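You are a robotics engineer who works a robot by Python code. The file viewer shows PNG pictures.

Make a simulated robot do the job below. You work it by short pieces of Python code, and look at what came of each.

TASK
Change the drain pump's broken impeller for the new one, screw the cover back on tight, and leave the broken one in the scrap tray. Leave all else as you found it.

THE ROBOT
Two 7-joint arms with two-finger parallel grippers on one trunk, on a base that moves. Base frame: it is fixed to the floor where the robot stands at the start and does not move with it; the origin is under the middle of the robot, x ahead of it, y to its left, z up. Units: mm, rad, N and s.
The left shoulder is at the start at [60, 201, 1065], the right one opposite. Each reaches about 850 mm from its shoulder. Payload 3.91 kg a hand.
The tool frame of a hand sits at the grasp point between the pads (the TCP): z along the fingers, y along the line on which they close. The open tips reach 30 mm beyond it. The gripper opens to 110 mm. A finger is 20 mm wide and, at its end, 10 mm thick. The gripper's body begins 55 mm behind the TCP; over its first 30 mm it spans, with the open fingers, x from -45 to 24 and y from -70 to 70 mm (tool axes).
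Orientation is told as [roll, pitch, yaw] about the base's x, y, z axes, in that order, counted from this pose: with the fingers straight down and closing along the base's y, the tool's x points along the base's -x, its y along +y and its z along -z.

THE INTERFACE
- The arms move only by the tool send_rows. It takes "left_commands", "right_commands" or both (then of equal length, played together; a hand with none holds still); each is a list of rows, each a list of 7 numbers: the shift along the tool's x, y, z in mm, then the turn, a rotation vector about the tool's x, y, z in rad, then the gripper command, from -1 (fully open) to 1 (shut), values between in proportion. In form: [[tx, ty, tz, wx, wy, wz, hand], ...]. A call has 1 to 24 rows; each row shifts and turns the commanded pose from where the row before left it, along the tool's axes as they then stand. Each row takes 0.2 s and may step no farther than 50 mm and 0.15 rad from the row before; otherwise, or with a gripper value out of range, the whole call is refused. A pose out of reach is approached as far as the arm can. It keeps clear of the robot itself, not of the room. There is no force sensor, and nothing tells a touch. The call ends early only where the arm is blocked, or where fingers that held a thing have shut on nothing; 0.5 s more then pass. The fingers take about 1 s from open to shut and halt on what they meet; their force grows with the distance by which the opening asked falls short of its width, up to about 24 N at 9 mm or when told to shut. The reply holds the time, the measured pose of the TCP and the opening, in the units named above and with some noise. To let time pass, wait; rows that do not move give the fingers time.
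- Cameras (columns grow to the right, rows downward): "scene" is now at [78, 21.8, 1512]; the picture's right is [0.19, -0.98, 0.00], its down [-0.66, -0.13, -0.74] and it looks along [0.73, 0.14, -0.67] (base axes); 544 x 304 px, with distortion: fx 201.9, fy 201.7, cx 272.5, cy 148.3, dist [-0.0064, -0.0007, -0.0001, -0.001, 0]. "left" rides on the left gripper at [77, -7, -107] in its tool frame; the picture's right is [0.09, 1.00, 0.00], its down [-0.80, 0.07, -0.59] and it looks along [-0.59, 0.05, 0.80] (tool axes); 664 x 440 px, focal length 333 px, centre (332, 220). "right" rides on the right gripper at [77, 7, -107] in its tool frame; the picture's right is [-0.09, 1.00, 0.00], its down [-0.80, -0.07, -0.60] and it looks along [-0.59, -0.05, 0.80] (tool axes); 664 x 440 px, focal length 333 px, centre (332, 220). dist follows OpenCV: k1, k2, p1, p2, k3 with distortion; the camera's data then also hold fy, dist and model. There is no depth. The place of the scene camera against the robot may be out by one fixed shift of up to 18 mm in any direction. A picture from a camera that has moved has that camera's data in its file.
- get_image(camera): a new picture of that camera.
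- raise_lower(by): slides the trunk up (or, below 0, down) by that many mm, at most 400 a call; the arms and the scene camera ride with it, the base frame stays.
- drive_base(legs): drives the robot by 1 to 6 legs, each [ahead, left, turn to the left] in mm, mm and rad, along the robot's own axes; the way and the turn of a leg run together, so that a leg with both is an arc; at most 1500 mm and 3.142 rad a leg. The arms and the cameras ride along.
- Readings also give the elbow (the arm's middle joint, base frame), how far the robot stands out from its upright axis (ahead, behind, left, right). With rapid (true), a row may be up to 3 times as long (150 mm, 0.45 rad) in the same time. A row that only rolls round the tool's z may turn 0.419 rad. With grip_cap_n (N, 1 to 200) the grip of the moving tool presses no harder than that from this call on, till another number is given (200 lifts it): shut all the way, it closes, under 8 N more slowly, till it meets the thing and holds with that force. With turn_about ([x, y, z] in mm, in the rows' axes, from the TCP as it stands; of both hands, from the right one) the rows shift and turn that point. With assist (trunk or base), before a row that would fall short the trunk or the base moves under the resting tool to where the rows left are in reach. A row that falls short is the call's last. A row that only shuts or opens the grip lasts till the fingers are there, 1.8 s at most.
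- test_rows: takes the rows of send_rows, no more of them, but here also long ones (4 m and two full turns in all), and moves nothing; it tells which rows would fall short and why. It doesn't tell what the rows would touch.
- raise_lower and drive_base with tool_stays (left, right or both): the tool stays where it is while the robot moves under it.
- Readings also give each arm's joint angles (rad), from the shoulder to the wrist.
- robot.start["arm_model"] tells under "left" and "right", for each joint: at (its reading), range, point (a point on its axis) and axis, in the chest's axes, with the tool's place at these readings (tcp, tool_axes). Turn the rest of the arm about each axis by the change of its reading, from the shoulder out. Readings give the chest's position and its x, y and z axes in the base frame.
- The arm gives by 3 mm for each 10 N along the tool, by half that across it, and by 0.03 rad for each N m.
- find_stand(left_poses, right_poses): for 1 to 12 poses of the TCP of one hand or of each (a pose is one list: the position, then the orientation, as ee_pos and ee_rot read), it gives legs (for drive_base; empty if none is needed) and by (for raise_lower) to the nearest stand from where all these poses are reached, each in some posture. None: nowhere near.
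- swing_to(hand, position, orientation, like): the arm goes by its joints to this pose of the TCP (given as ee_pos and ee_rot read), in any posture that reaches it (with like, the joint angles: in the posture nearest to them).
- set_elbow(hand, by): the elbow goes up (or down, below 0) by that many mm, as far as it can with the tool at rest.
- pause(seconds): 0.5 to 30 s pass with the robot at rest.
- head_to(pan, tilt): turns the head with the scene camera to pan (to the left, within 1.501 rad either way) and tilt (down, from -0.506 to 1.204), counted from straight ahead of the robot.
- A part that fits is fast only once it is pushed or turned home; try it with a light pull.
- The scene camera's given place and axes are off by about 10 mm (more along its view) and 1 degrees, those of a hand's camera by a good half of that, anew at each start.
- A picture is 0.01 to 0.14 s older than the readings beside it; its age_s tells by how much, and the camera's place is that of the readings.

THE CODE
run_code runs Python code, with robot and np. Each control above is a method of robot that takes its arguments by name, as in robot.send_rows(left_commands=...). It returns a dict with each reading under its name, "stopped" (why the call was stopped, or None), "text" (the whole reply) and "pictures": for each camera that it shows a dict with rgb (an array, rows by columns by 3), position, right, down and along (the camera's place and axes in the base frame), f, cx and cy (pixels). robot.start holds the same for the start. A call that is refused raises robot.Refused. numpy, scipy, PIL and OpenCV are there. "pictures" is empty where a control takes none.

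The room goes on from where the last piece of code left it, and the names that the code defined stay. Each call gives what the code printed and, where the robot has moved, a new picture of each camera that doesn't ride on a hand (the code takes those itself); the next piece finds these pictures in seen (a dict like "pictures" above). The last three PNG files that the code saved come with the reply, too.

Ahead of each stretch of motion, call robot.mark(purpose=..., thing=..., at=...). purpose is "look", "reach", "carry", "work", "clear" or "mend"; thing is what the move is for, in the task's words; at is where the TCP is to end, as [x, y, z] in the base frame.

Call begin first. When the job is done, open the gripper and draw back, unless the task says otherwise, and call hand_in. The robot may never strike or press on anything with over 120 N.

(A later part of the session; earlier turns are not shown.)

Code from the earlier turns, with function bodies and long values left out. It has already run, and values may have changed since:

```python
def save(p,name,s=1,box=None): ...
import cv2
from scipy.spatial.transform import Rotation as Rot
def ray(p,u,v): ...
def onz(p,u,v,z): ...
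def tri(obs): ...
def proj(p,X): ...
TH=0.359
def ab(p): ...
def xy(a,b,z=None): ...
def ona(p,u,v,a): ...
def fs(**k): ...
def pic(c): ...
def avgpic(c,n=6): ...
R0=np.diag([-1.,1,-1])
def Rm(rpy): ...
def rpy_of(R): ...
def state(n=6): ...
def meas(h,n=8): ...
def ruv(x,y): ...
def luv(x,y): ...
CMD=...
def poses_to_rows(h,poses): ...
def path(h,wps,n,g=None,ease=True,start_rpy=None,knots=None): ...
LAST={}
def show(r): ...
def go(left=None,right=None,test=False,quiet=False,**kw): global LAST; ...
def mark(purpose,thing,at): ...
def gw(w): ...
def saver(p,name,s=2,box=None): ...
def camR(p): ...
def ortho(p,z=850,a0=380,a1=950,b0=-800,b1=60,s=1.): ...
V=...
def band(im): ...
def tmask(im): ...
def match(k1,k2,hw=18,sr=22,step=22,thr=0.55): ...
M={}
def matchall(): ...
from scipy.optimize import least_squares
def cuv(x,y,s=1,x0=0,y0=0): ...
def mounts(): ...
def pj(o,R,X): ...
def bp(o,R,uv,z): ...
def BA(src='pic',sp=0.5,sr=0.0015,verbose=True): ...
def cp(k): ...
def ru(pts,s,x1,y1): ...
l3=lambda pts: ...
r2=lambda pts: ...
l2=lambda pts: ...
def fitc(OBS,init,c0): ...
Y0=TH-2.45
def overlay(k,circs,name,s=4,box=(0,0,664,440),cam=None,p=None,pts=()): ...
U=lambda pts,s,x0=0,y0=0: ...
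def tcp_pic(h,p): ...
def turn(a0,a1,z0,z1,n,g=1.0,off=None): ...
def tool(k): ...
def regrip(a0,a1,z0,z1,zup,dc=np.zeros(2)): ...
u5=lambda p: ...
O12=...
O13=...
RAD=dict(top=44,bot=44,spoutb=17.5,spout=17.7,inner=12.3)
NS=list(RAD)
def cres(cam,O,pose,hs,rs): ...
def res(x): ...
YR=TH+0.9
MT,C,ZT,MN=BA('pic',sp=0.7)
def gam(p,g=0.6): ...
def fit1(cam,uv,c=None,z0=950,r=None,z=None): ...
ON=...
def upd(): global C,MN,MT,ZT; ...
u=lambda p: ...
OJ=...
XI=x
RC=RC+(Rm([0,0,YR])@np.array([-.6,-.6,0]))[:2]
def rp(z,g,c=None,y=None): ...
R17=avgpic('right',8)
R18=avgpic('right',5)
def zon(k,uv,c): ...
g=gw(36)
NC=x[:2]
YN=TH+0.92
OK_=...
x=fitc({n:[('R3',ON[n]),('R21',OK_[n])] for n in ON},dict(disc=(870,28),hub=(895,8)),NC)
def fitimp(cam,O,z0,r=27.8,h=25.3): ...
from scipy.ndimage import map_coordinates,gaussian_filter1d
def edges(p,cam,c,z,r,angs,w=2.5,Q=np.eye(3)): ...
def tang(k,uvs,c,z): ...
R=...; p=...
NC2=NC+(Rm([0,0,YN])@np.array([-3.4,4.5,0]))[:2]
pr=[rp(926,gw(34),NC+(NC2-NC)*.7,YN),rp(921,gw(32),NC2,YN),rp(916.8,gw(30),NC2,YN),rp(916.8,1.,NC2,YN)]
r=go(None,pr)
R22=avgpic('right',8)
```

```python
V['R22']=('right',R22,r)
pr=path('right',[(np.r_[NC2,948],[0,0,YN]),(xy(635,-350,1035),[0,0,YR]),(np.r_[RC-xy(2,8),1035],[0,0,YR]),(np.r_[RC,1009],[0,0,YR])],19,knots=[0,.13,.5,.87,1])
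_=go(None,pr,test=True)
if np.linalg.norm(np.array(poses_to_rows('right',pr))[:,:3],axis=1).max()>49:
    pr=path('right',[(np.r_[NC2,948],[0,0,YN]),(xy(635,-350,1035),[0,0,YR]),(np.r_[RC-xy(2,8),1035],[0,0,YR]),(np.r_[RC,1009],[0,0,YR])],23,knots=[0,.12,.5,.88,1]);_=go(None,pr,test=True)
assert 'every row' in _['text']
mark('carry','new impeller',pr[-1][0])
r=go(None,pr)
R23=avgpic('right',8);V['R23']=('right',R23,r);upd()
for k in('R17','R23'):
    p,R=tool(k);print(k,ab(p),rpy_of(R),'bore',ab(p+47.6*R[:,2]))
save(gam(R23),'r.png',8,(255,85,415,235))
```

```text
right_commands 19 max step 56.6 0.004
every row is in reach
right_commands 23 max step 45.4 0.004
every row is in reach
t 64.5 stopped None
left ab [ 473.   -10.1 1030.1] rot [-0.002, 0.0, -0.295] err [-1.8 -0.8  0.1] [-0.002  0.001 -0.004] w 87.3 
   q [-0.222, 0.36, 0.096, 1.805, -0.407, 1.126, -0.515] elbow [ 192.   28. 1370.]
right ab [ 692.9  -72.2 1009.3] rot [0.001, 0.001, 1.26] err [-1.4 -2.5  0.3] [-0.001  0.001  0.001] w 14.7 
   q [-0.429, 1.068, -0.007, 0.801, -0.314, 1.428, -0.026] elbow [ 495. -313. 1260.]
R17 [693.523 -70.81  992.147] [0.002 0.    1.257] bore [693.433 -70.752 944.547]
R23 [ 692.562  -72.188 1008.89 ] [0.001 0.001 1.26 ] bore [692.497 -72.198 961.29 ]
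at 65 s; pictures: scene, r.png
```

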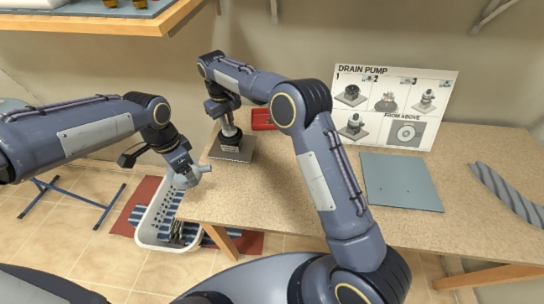

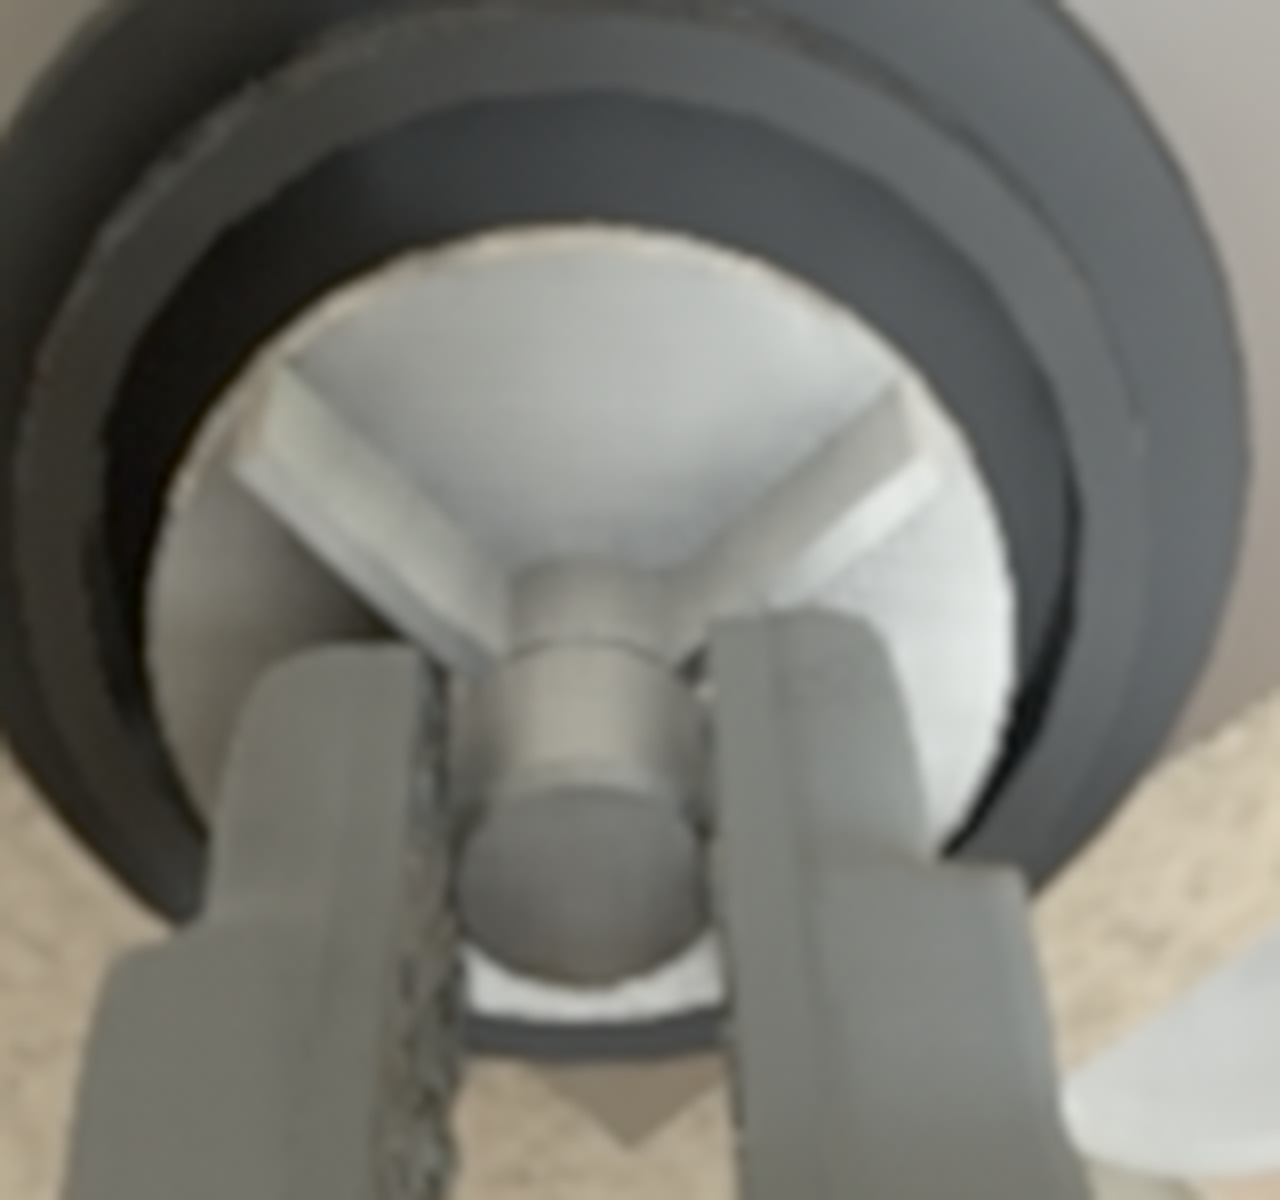

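```python
def bore(k): p,R=tool(k);return p+47.6*R[:,2]
RC2=RC+(bore('R17')-bore('R23'))[:2]
pr=[rp(1005.5,1.,RC2)]
mark('carry','new impeller',np.r_[RC2,992])
r=go(None,pr)
R24=avgpic('right',6);V['R24']=('right',R24,r);upd()
print(ab(bore('R24')-bore('R17')))
```

```text
t 65.2 stopped None
left ab [ 473.   -10.  1030.1] rot [-0.002, 0.0, -0.295] err [-1.8 -0.7  0.1] [-0.002  0.001 -0.004] w 87.3 
   q [-0.222, 0.36, 0.096, 1.805, -0.407, 1.126, -0.515] elbow [ 192.   28. 1370.]
right ab [ 692.2  -70.3 1005.2] rot [0.001, 0.001, 1.26] err [-3.  -2.6 -0.3] [-0.001  0.001  0.001] w 14.7 
   q [-0.428, 1.077, -0.007, 0.794, -0.314, 1.424, -0.026] elbow [ 495. -312. 1258.]
[ 0.262  0.046 13.383]
at 65 s; pictures: scene
```

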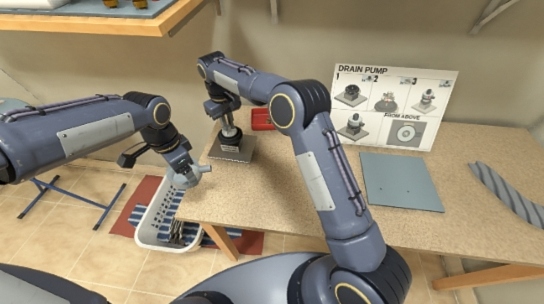

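```python
RC2=RC2-xy(0.3,0.3)
mark('work','new impeller',np.r_[RC2,992])
r=go(None,[rp(z,1.,RC2) for z in(1003,1000.5,998)],quiet=True)
print(ab(r['right_ee_pos']),r['right_ee_rot'])
R25=avgpic('right',3)
def inhand(p,ref=R23):
    c=cv2.matchTemplate(g(p)[170:222,308:348],g(ref)[178:214,315:341],cv2.TM_CCOEFF_NORMED);iy,ix=np.unravel_index(c.argmax(),c.shape);return iy-8,ix-7,round(float(c.max()),3)
ih=inhand(R25);print(ih)
if r['right_ee_pos'][2]<1000.5 and abs(ih[0])<=1:
    r=go(None,[rp(z,1.,RC2) for z in(995,992,989.5,987.5,986)])
    R26=avgpic('right',6);V['R26']=('right',R26,r);upd()
    print(ab(bore('R26')-bore('R17')),inhand(R26));save(gam(R26),'r.png',8,(255,85,415,235))
else: save(gam(R25),'r.png',8,(255,85,415,235))
```

```text
[693.488 -71.507 997.6  ] [0.001, 0.001, 1.26]
Traceback (most recent call last):
  File "code49", line 9, in <module>
    ih=inhand(R25);print(ih)
  File "code49", line 8, in inhand
    c=cv2.matchTemplate(g(p)[170:222,308:348],g(ref)[178:214,315:341],cv2.TM_CCOEFF_NORMED);iy,ix=np.unravel_index(c.argmax(),c.shape);return iy-8,ix-7,round(float(c.max()),3)
                        ~^^^
TypeError: 'float' object is not callable
at 66 s; pictures: scene
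```

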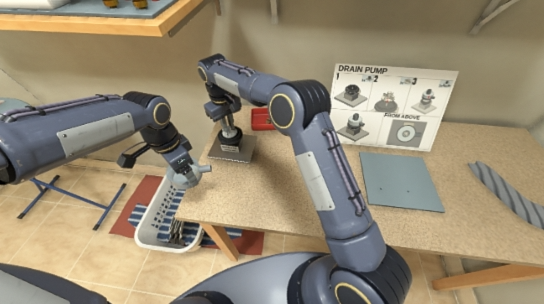

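```python
def gray(p): return cv2.cvtColor(p['rgb'].astype(np.uint8),cv2.COLOR_RGB2GRAY).astype(np.float32)
def inhand(p,ref=R23):
    c=cv2.matchTemplate(gray(p)[170:222,308:348],gray(ref)[178:214,315:341],cv2.TM_CCOEFF_NORMED);iy,ix=np.unravel_index(c.argmax(),c.shape);return iy-8,ix-7,round(float(c.max()),3)
ih=inhand(R25);print(ih)
if abs(ih[0])<=1:
    r=go(None,[rp(z,1.,RC2) for z in(995,992,989.5,987.5,986)])
    R26=avgpic('right',6);V['R26']=('right',R26,r);upd()
    print(ab(bore('R26')-bore('R17')),inhand(R26));save(gam(R26),'r.png',8,(255,85,415,235))
else: save(gam(R25),'r.png',8,(255,85,415,235))
```

```text
(np.int64(0), np.int64(0), 0.994)
t 67.3 stopped None
left ab [ 472.6  -10.2 1030.1] rot [-0.002, -0.002, -0.295] err [-2.1 -1.   0.1] [-0.002 -0.001 -0.004] w 87.3 
   q [-0.222, 0.361, 0.096, 1.803, -0.407, 1.126, -0.517] elbow [ 195.   26. 1370.]
right ab [692.6 -71.4 991.6] rot [0.001, -0.001, 1.26] err [-2.2 -3.1  5.6] [0.001 0.001 0.001] w 14.7 
   q [-0.421, 1.087, -0.009, 0.819, -0.314, 1.388, -0.023] elbow [ 492. -309. 1254.]
[-0.005 -0.174 -0.179] (np.int64(0), np.int64(0), 0.987)
at 67 s; pictures: scene, r.png
```

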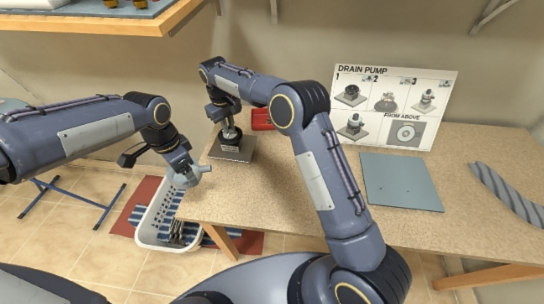

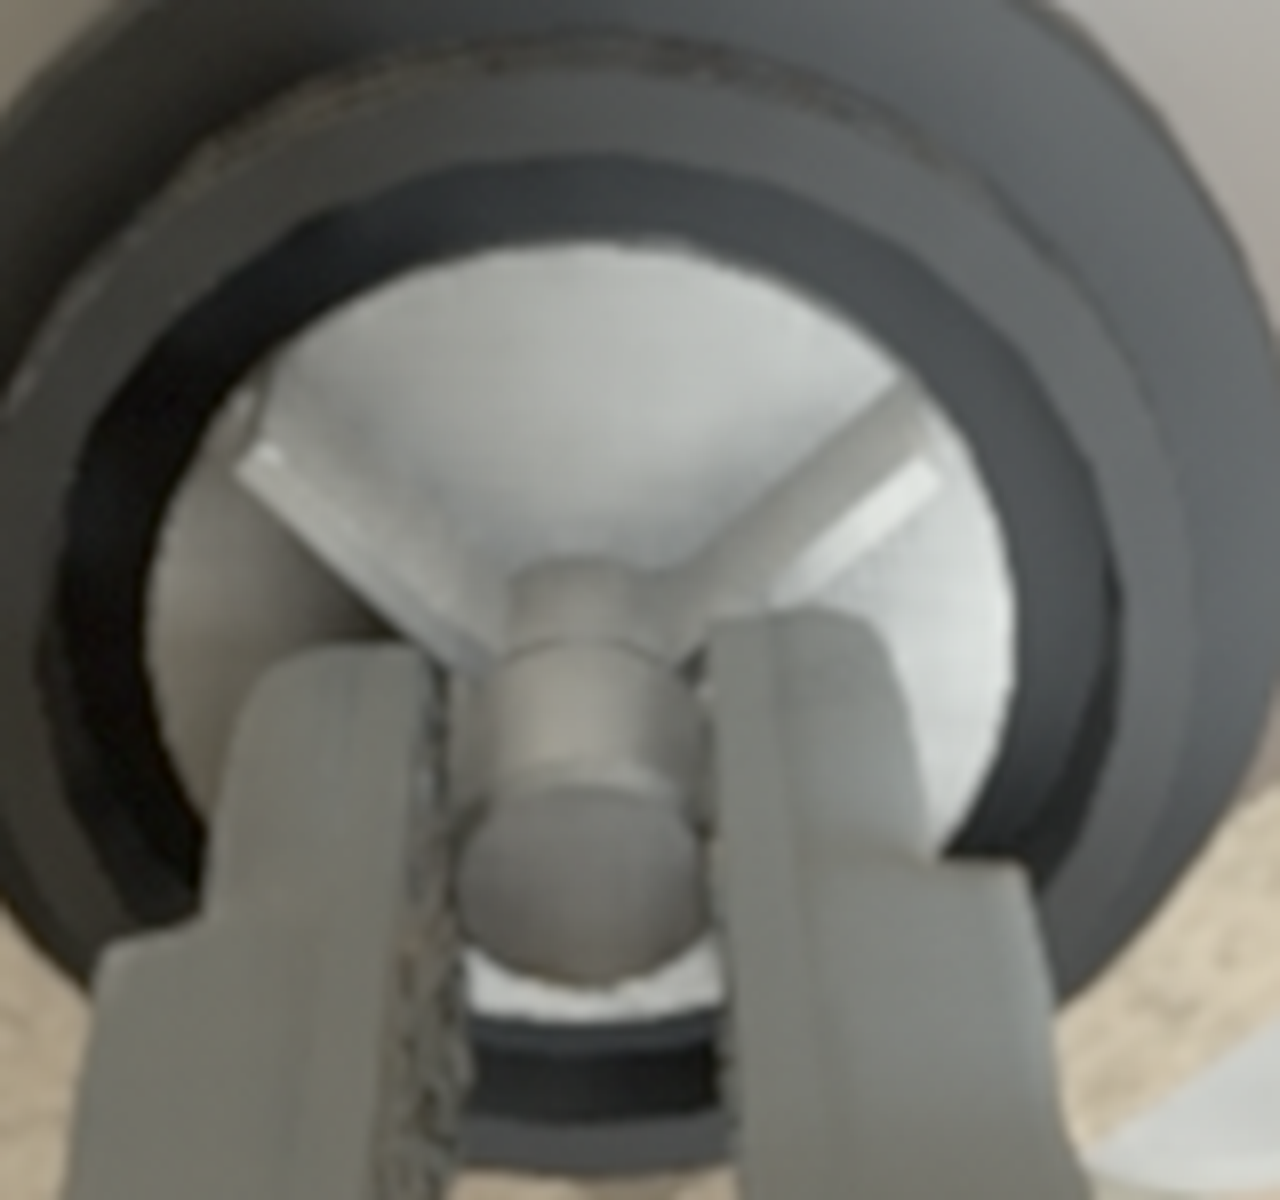

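```python
mark('work','new impeller',np.r_[RC2,993.3])
r=go(None,[rp(z,1.,RC2) for z in(990,992.3,993.3,993.3)])
R27=avgpic('right',6);V['R27']=('right',R27,r);upd()
print(ab(bore('R27')-bore('R26')),ab(bore('R27')-bore('R17')),inhand(R27));save(gam(R27),'r.png',8,(255,85,415,235))
def ecc(a,b,box):
    x0,y0,x1,y1=box;W=np.eye(2,3,dtype=np.float32)
    return cv2.findTransformECC(gray(a)[y0:y1,x0:x1],gray(b)[y0:y1,x0:x1],W,cv2.MOTION_TRANSLATION,(3,200,1e-6),None,3)[1][:,2]
print('housing shift px: pull vs press',ecc(R26,R27,(270,55,400,110)),'old seat vs press',ecc(R26,R17,(270,55,400,110)),'6mm up',ecc(R26,R25,(270,55,400,110)))
```

```text
t 68.2 stopped None
left ab [ 473.3  -10.  1029.9] rot [-0.002, -0.002, -0.295] err [-1.5 -0.6 -0.1] [-0.002 -0.001 -0.004] w 87.3 
   q [-0.222, 0.36, 0.096, 1.803, -0.407, 1.126, -0.515] elbow [ 191.   28. 1364.]
right ab [692.7 -71.3 991.6] rot [0.001, 0.001, 1.26] err [-2.1 -3.  -1.7] [-0.001  0.001  0.001] w 14.7 
   q [-0.422, 1.084, -0.009, 0.822, -0.314, 1.388, -0.023] elbow [ 495. -309. 1257.]
[0.011 0.015 0.008] [ 0.003 -0.155 -0.177] (np.int64(0), np.int64(0), 0.989)
housing shift px: pull vs press [ 0.029 -0.   ] old seat vs press [-0.073 -0.125] 6mm up [-0.876 -3.303]
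at 68 s; pictures: scene, r.png
```

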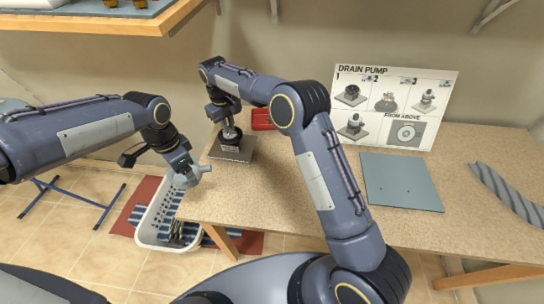

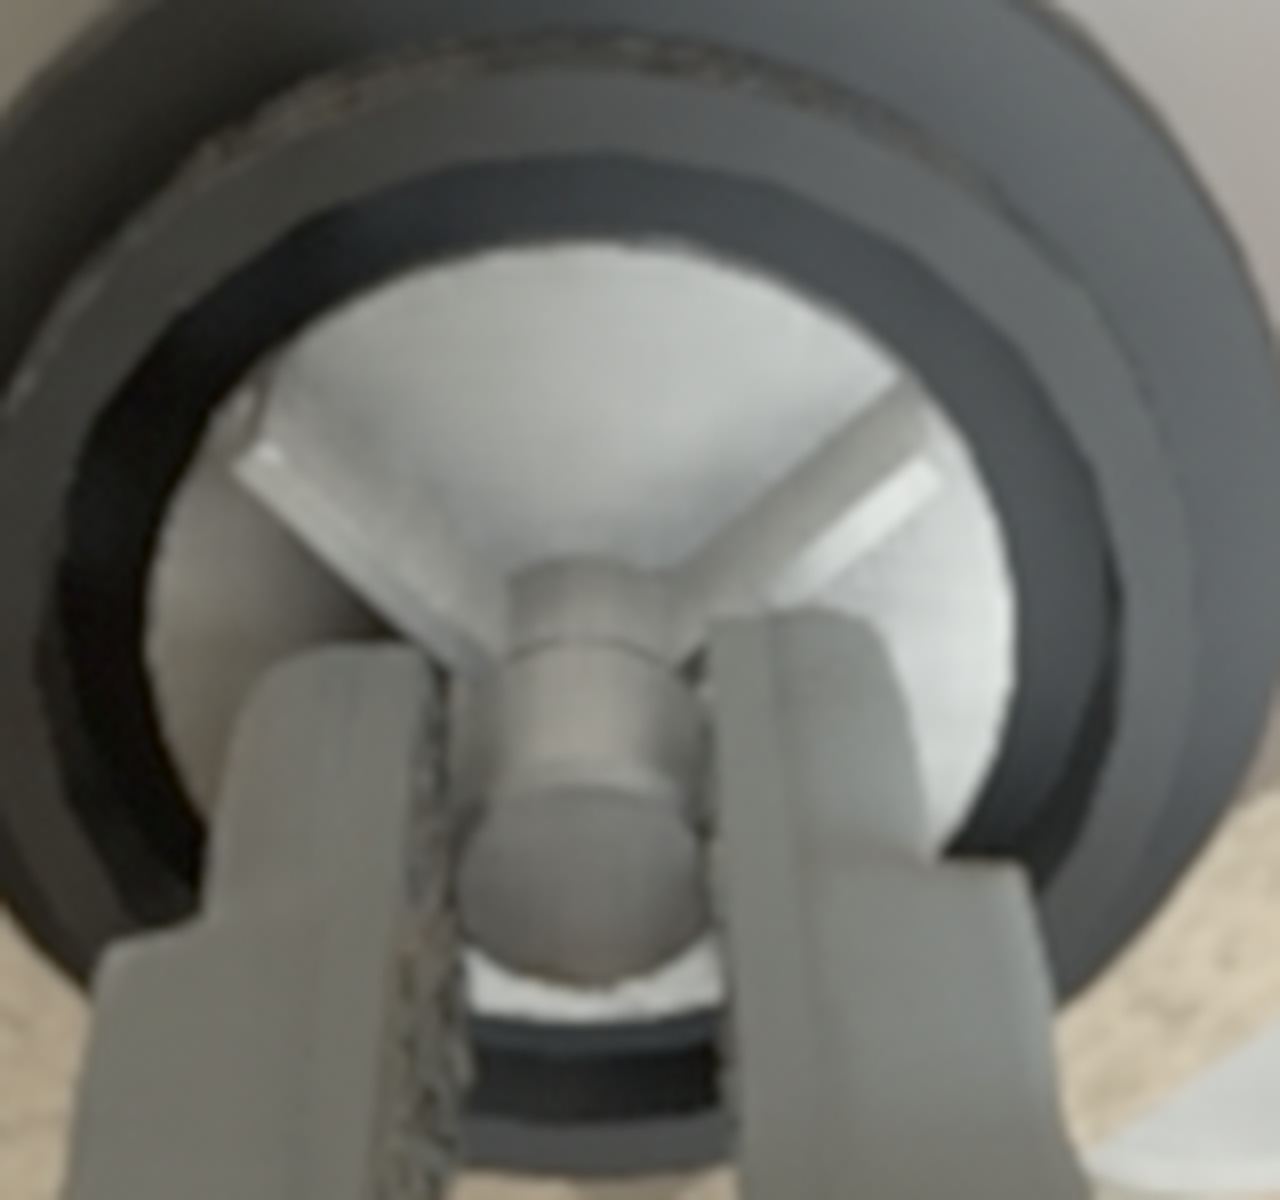

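```python
V['R18']=('right',R18,{'right_ee_pos':list(xy(694.1,-71.6,999.3)),'right_ee_rot':[0.002,0,1.255]});upd()
for k,z in(('R16',1003),('R17',992),('R18',1000),('R19',1030),('R23',1009),('R24',1005.5),('R26',986),('R27',993.3)): print(k,z,tool(k)[0][2].round(2))
print('pump axis',ab(bore('R17')))
L28=avgpic('left',6);save(L28,'l.png',5,(205,40,465,290))
```

```text
R16 1003 1003.16
R17 992 992.05
R18 1000 999.63
R19 1030 1030.2
R23 1009 1008.78
R24 1005.5 1005.39
R26 986 991.88
R27 993.3 991.89
pump axis [693.234 -70.823 944.447]
at 68 s; pictures: l.png
```

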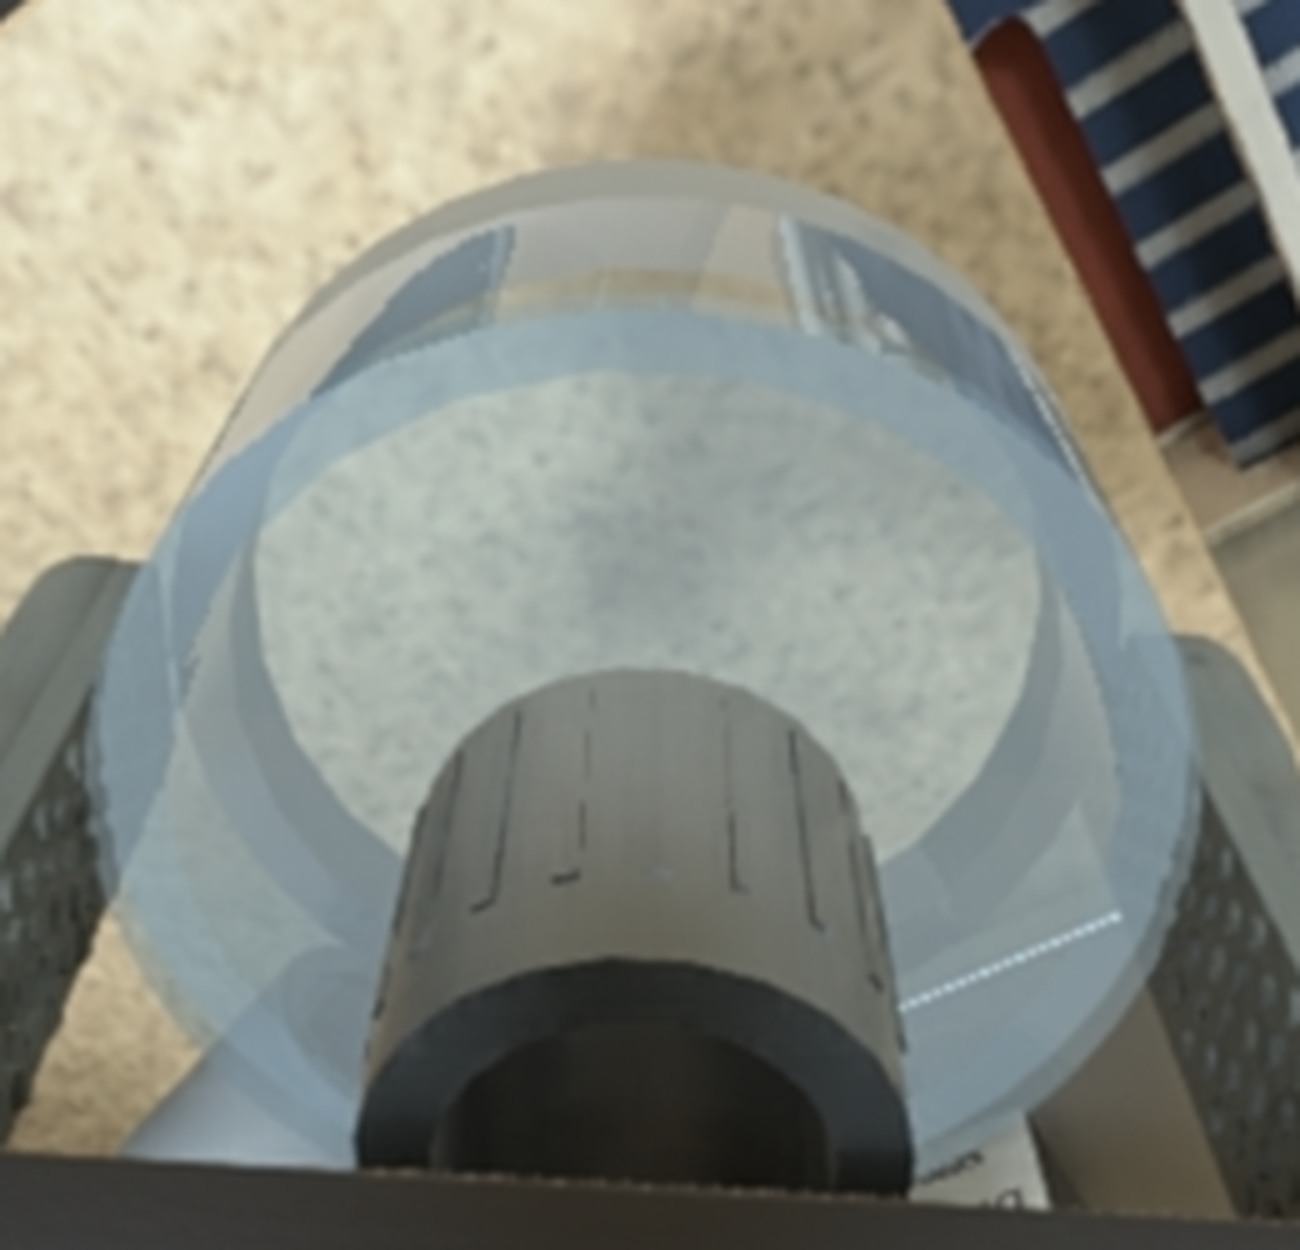

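```python
O28=dict(top=u5([(87,760),(118,620),(300,403),(470,333),(650,311),(900,358),(1080,485),(1180,665),(1201,800),(1030,1113),(110,900),(200,1045)]),
 bot=u5([(660,157),(450,200),(310,305),(850,200),(1000,318)]),spoutb=u5([(650,668),(500,714),(790,720)]),
 spout=u5([(640,958),(480,998),(378,1085),(356,1145),(780,990),(880,1072),(912,1160)]),inner=u5([(635,1025),(500,1062),(440,1135),(770,1068),(825,1150)]))
HS=dict(zip(NS,[0,-41.19,-.44,34.26,34.26]));RS=dict(RAD,spout=17.47,inner=12.49)
camT=(R0@MT['left'][0],R0@MT['left'][1])   # upright tool frame: x forward, y left, z up
for n,O in(('12',O12),('13',O13),('28',O28)):
    s=least_squares(lambda x:cres(camT,O,x,HS,RS),np.zeros(5));Q=Rot.from_rotvec([s.x[3],s.x[4],0]).as_matrix();CB=s.x[:3]-41.19*Q[:,2];print(n,s.x,'bottom',CB,s.fun.std())
CQ=Q
AXC=bore('R17')[:2]
mark('clear','new impeller',xy(560,-380,1060))
gg=gw(40)
pr=[rp(992,1.,RC2),rp(992,gg,RC2)]
r=go(None,pr,quiet=True);print(r['right_gripper_width'])
pr=path('right',[(np.r_[RC2,1030],[0,0,YR]),(xy(660,-130,1050),[0,0,YR])],4,knots=[0,.55,1])
r=go(None,pr)
R29=avgpic('right',6);save(R29,'r.png',4,(220,90,450,290))
```

```text
12 [ 0.008  0.064  1.916  0.002 -0.   ] bottom [  0.022   0.166 -39.274] 0.1711200626677217
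13 [-1.456 -0.133 -1.316  0.018 -0.007] bottom [ -1.178   0.608 -42.498] 0.18427957397873387
28 [-0.396 -0.014 -1.412  0.017 -0.001] bottom [ -0.368   0.679 -42.596] 0.169798708829023
39.3
t 70.4 stopped None
left ab [ 473.3  -10.4 1029.8] rot [-0.002, 0.0, -0.295] err [-1.4 -0.9 -0.2] [-0.002  0.001 -0.004] w 87.3 
   q [-0.222, 0.361, 0.096, 1.803, -0.407, 1.126, -0.515] elbow [ 192.   31. 1369.]
right ab [ 658.3 -132.1 1049.5] rot [0.001, -0.001, 1.26] err [-0.9 -2.6 -0.5] [0.001 0.001 0.001] w 39.3 
   q [-0.431, 0.803, -0.012, 1.133, -0.316, 1.36, -0.01] elbow [ 464. -373. 1321.]
at 70 s; pictures: scene, r.png
```

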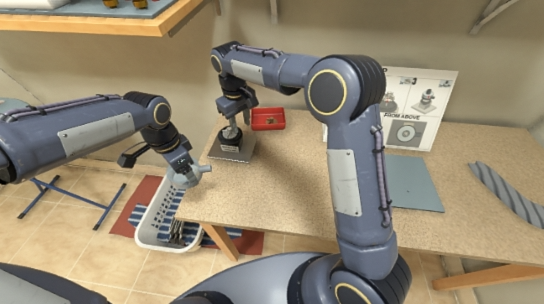

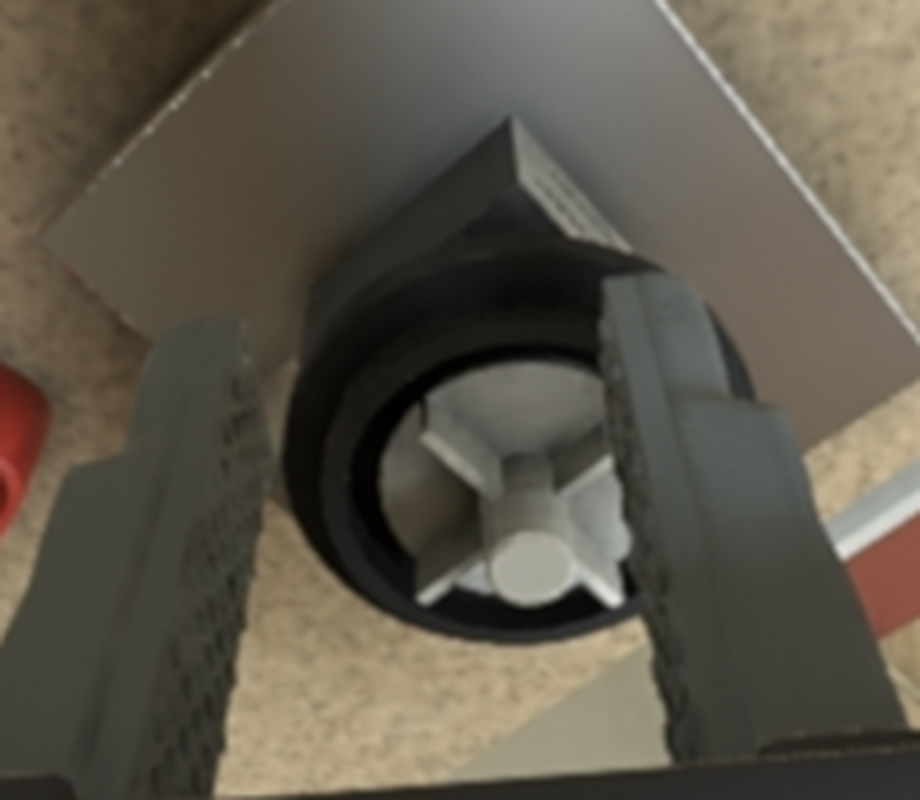

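```python
A0=1.55;yl=Y0+A0
def cbw(y): return Rot.from_euler('z',y).as_matrix()@CB
LC=AXC-cbw(yl)[:2]+xy(0.6,1.2)
pl=path('left',[(xy(600,-48,1042),[0,0,yl+.1]),(np.r_[LC-xy(5,-1),1036],[0,0,yl]),(np.r_[LC,1000],[0,0,yl])],12,knots=[0,.38,.75,1])
pl=[(CMD['left'][0],CMD['left'][1],1.)]*2+pl
pr=path('right',[(xy(570,-300,1030),[0,-0.55,TH+1.05])],7,g=-1.);pr+=[pr[-1]]*7
print([round(float(np.linalg.norm(a[0]-b[0]))) for a,b in zip(pl,pr)])
_=go(pl,pr,test=True);assert 'every row' in _['text']
mark('carry','drain pump cover',pl[-1][0])
r=go(pl,pr)
for k in('R18','R23','R24','R27','R22','R21'): V.pop(k)
L30=avgpic('left',6);R30=avgpic('right',4);V['L30']=('left',L30,r);V['R30']=('right',R30,r);upd()
def cbot(k): p,R=tool(k);return p+R@R0@CB
AXC=bore('R17')[:2]
p,R=tool('L12');print('axis by right',ab(AXC),'by left',ab(p+R@R0@np.array([.02,.17,-39.3])),'cover bottom',ab(cbot('L30')))
save(L30,'l.png',2);saver(R30,'r.png',5,(220,110,450,300))
```

```text
[223, 230, 227, 220, 226, 243, 253, 252, 254, 258, 260, 260, 262, 263]
left_commands 14 max step 34.1 0.039
right_commands 14 max step 32.2 0.095
every row is in reach
t 74.4 stopped None
left ab [ 692.5  -72.3 1000.1] rot [-0.004, 0.006, -0.543] err [-0.2 -2.2  0.1] [-0.     0.007 -0.002] w 87.3 
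   q [-0.347, 1.058, 0.148, 0.843, -0.456, 1.421, -0.745] elbow [ 385.  -27. 1252.]
right ab [ 568.  -300.6 1030.5] rot [0.005, -0.55, 1.403] err [-1.7 -1.3  0.5] [ 0.001  0.004 -0.003] w 110.1 
   q [-0.07, 0.047, 0.033, 2.206, -0.068, 0.468, -0.585] elbow [ 323. -566. 1380.]
axis by right [693.176 -70.784] by left [693.391 -71.03  947.693] cover bottom [692.755 -71.148 957.938]
at 74 s; pictures: scene, l.png, r.png
```

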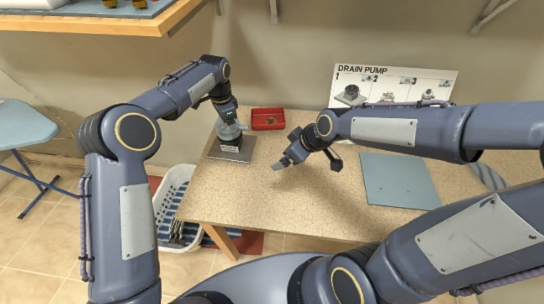

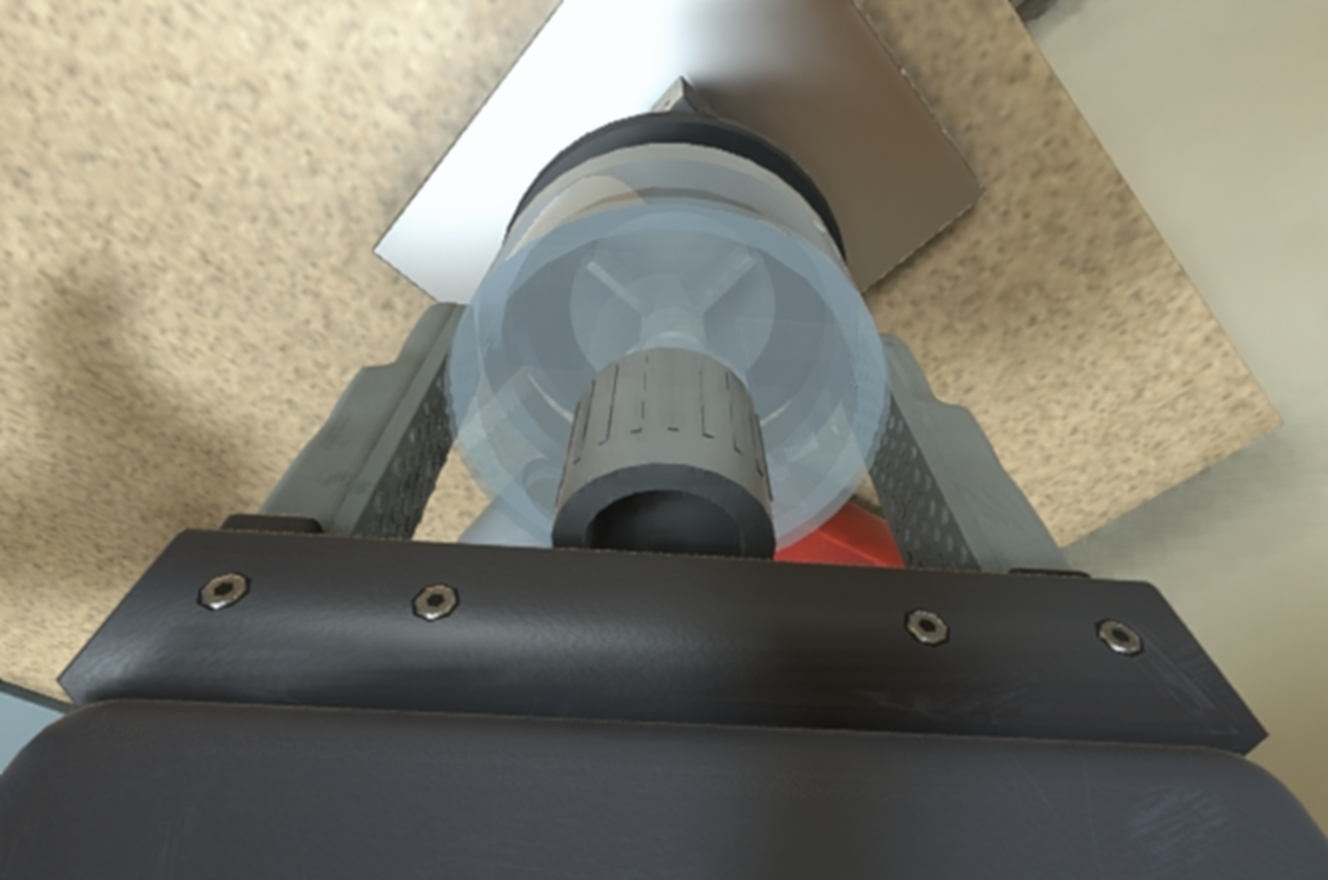

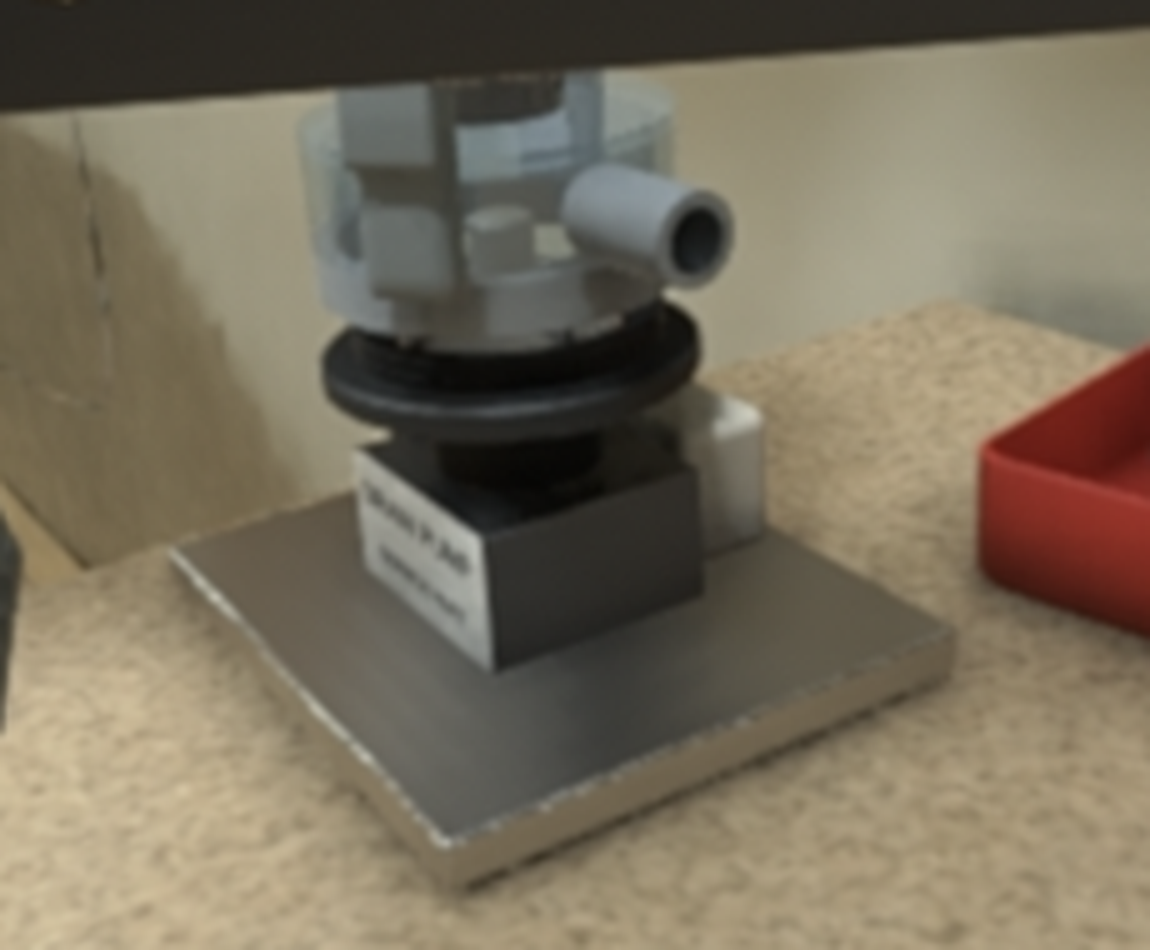

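```python
LC2=LC+xy(0.5,0.25)
pl=[(np.r_[LC2,z],Rm([0,0,yl]),1.) for z in(996,992,989)]
mark('carry','drain pump cover',pl[-1][0])
r=go(pl)
def look(k,n=4):
    Lp=avgpic('left',n);Rp=avgpic('right',n);V['L'+k]=('left',Lp,LAST);upd()
    print('cover bottom',ab(cbot('L'+k)),'rot',rpy_of(tool('L'+k)[1]))
    save(Lp,'l.png',2);saver(gam(Rp,.8),'r.png',5,(220,110,450,300));return Lp,Rp
L31,R31=look('31');print(ecc(L30,L31,(285,205,380,265)))
```

```text
t 75.5 stopped None
left ab [692.7 -70.5 991.8] rot [-0.004, 0.006, -0.544] err [-1.1 -0.8  2.8] [-0.     0.007 -0.003] w 87.2 
   q [-0.339, 1.07, 0.147, 0.846, -0.454, 1.405, -0.747] elbow [ 390.  -24. 1248.]
right ab [ 568.4 -300.1 1030.5] rot [0.005, -0.55, 1.403] err [-1.5 -0.7  0.5] [ 0.001  0.004 -0.003] w 110.1 
   q [-0.07, 0.047, 0.031, 2.206, -0.068, 0.468, -0.588] elbow [ 322. -565. 1382.]
cover bottom [694.091 -70.526 949.195] rot [-0.005  0.007 -0.544]
[ 1.16  -0.626]
at 75 s; pictures: scene, l.png, r.png
```

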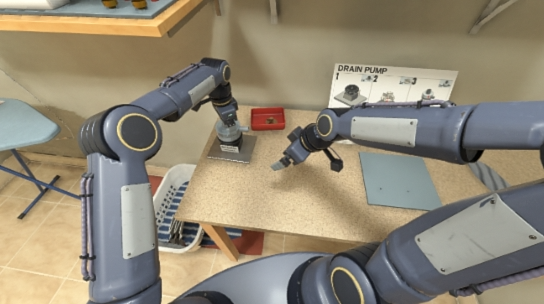

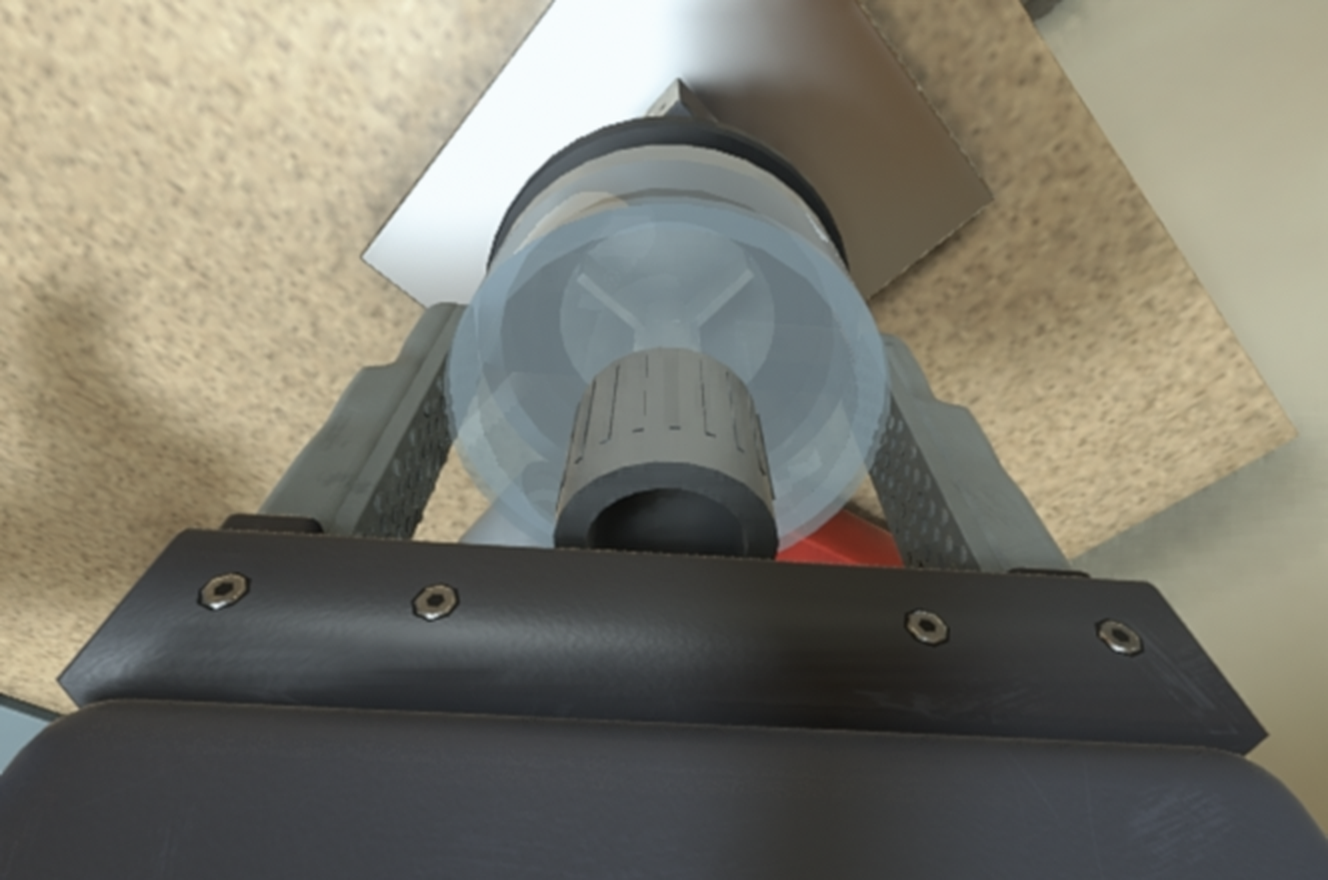

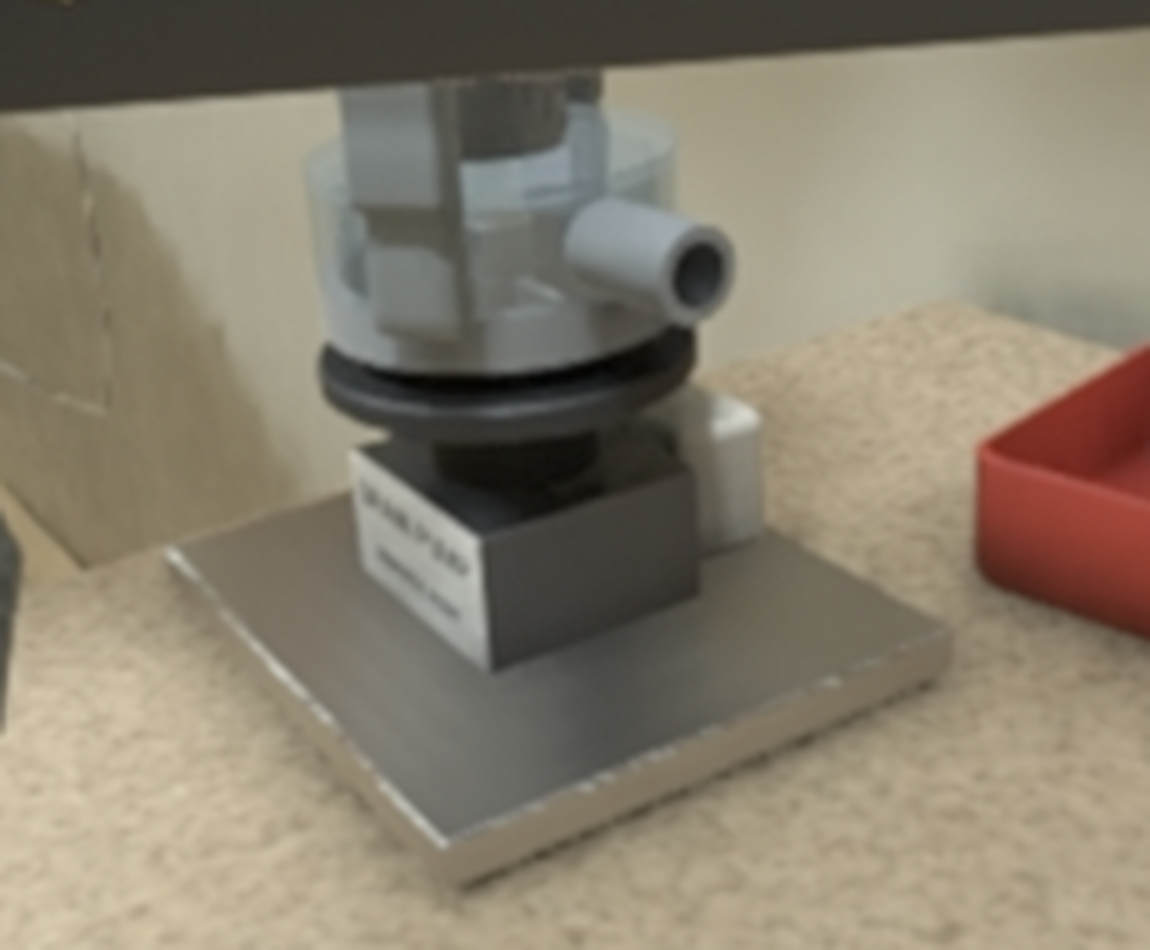

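```python
PC=xy(693.8,-70.6);OFF=0.3
print(ab(LC2))
pl=turn(A0,A0-.14,989,989,1)+turn(A0-.14,-0.55,989,988.2,7)
_=go(pl,test=True);assert 'every row' in _['text']
mark('work','drain pump cover',pl[-1][0])
r=go(pl)
L32,R32=look('32');print(ecc(L31,L32,(285,205,380,265)))
```

```text
[694.031 -70.082]
left_commands 8 max step 0.8 0.28
every row is in reach
t 77.4 stopped None
left ab [692.9 -71.2 989.4] rot [-0.005, 0.002, -2.65] err [-0.4 -0.7  1.2] [ 0.005  0.001 -0.009] w 87.2 
   q [-0.216, 1.096, 0.461, 0.867, -0.73, 1.456, -2.742] elbow [ 393.    7. 1231.]
right ab [ 568.2 -299.7 1030.6] rot [0.005, -0.55, 1.403] err [-1.8 -0.4  0.6] [ 0.001  0.004 -0.003] w 110.1 
   q [-0.07, 0.045, 0.031, 2.206, -0.068, 0.469, -0.588] elbow [ 322. -565. 1382.]
cover bottom [693.511 -71.678 947.566] rot [-0.006  0.002 -2.649]
[0.52  0.255]
at 77 s; pictures: scene, l.png, r.png
```

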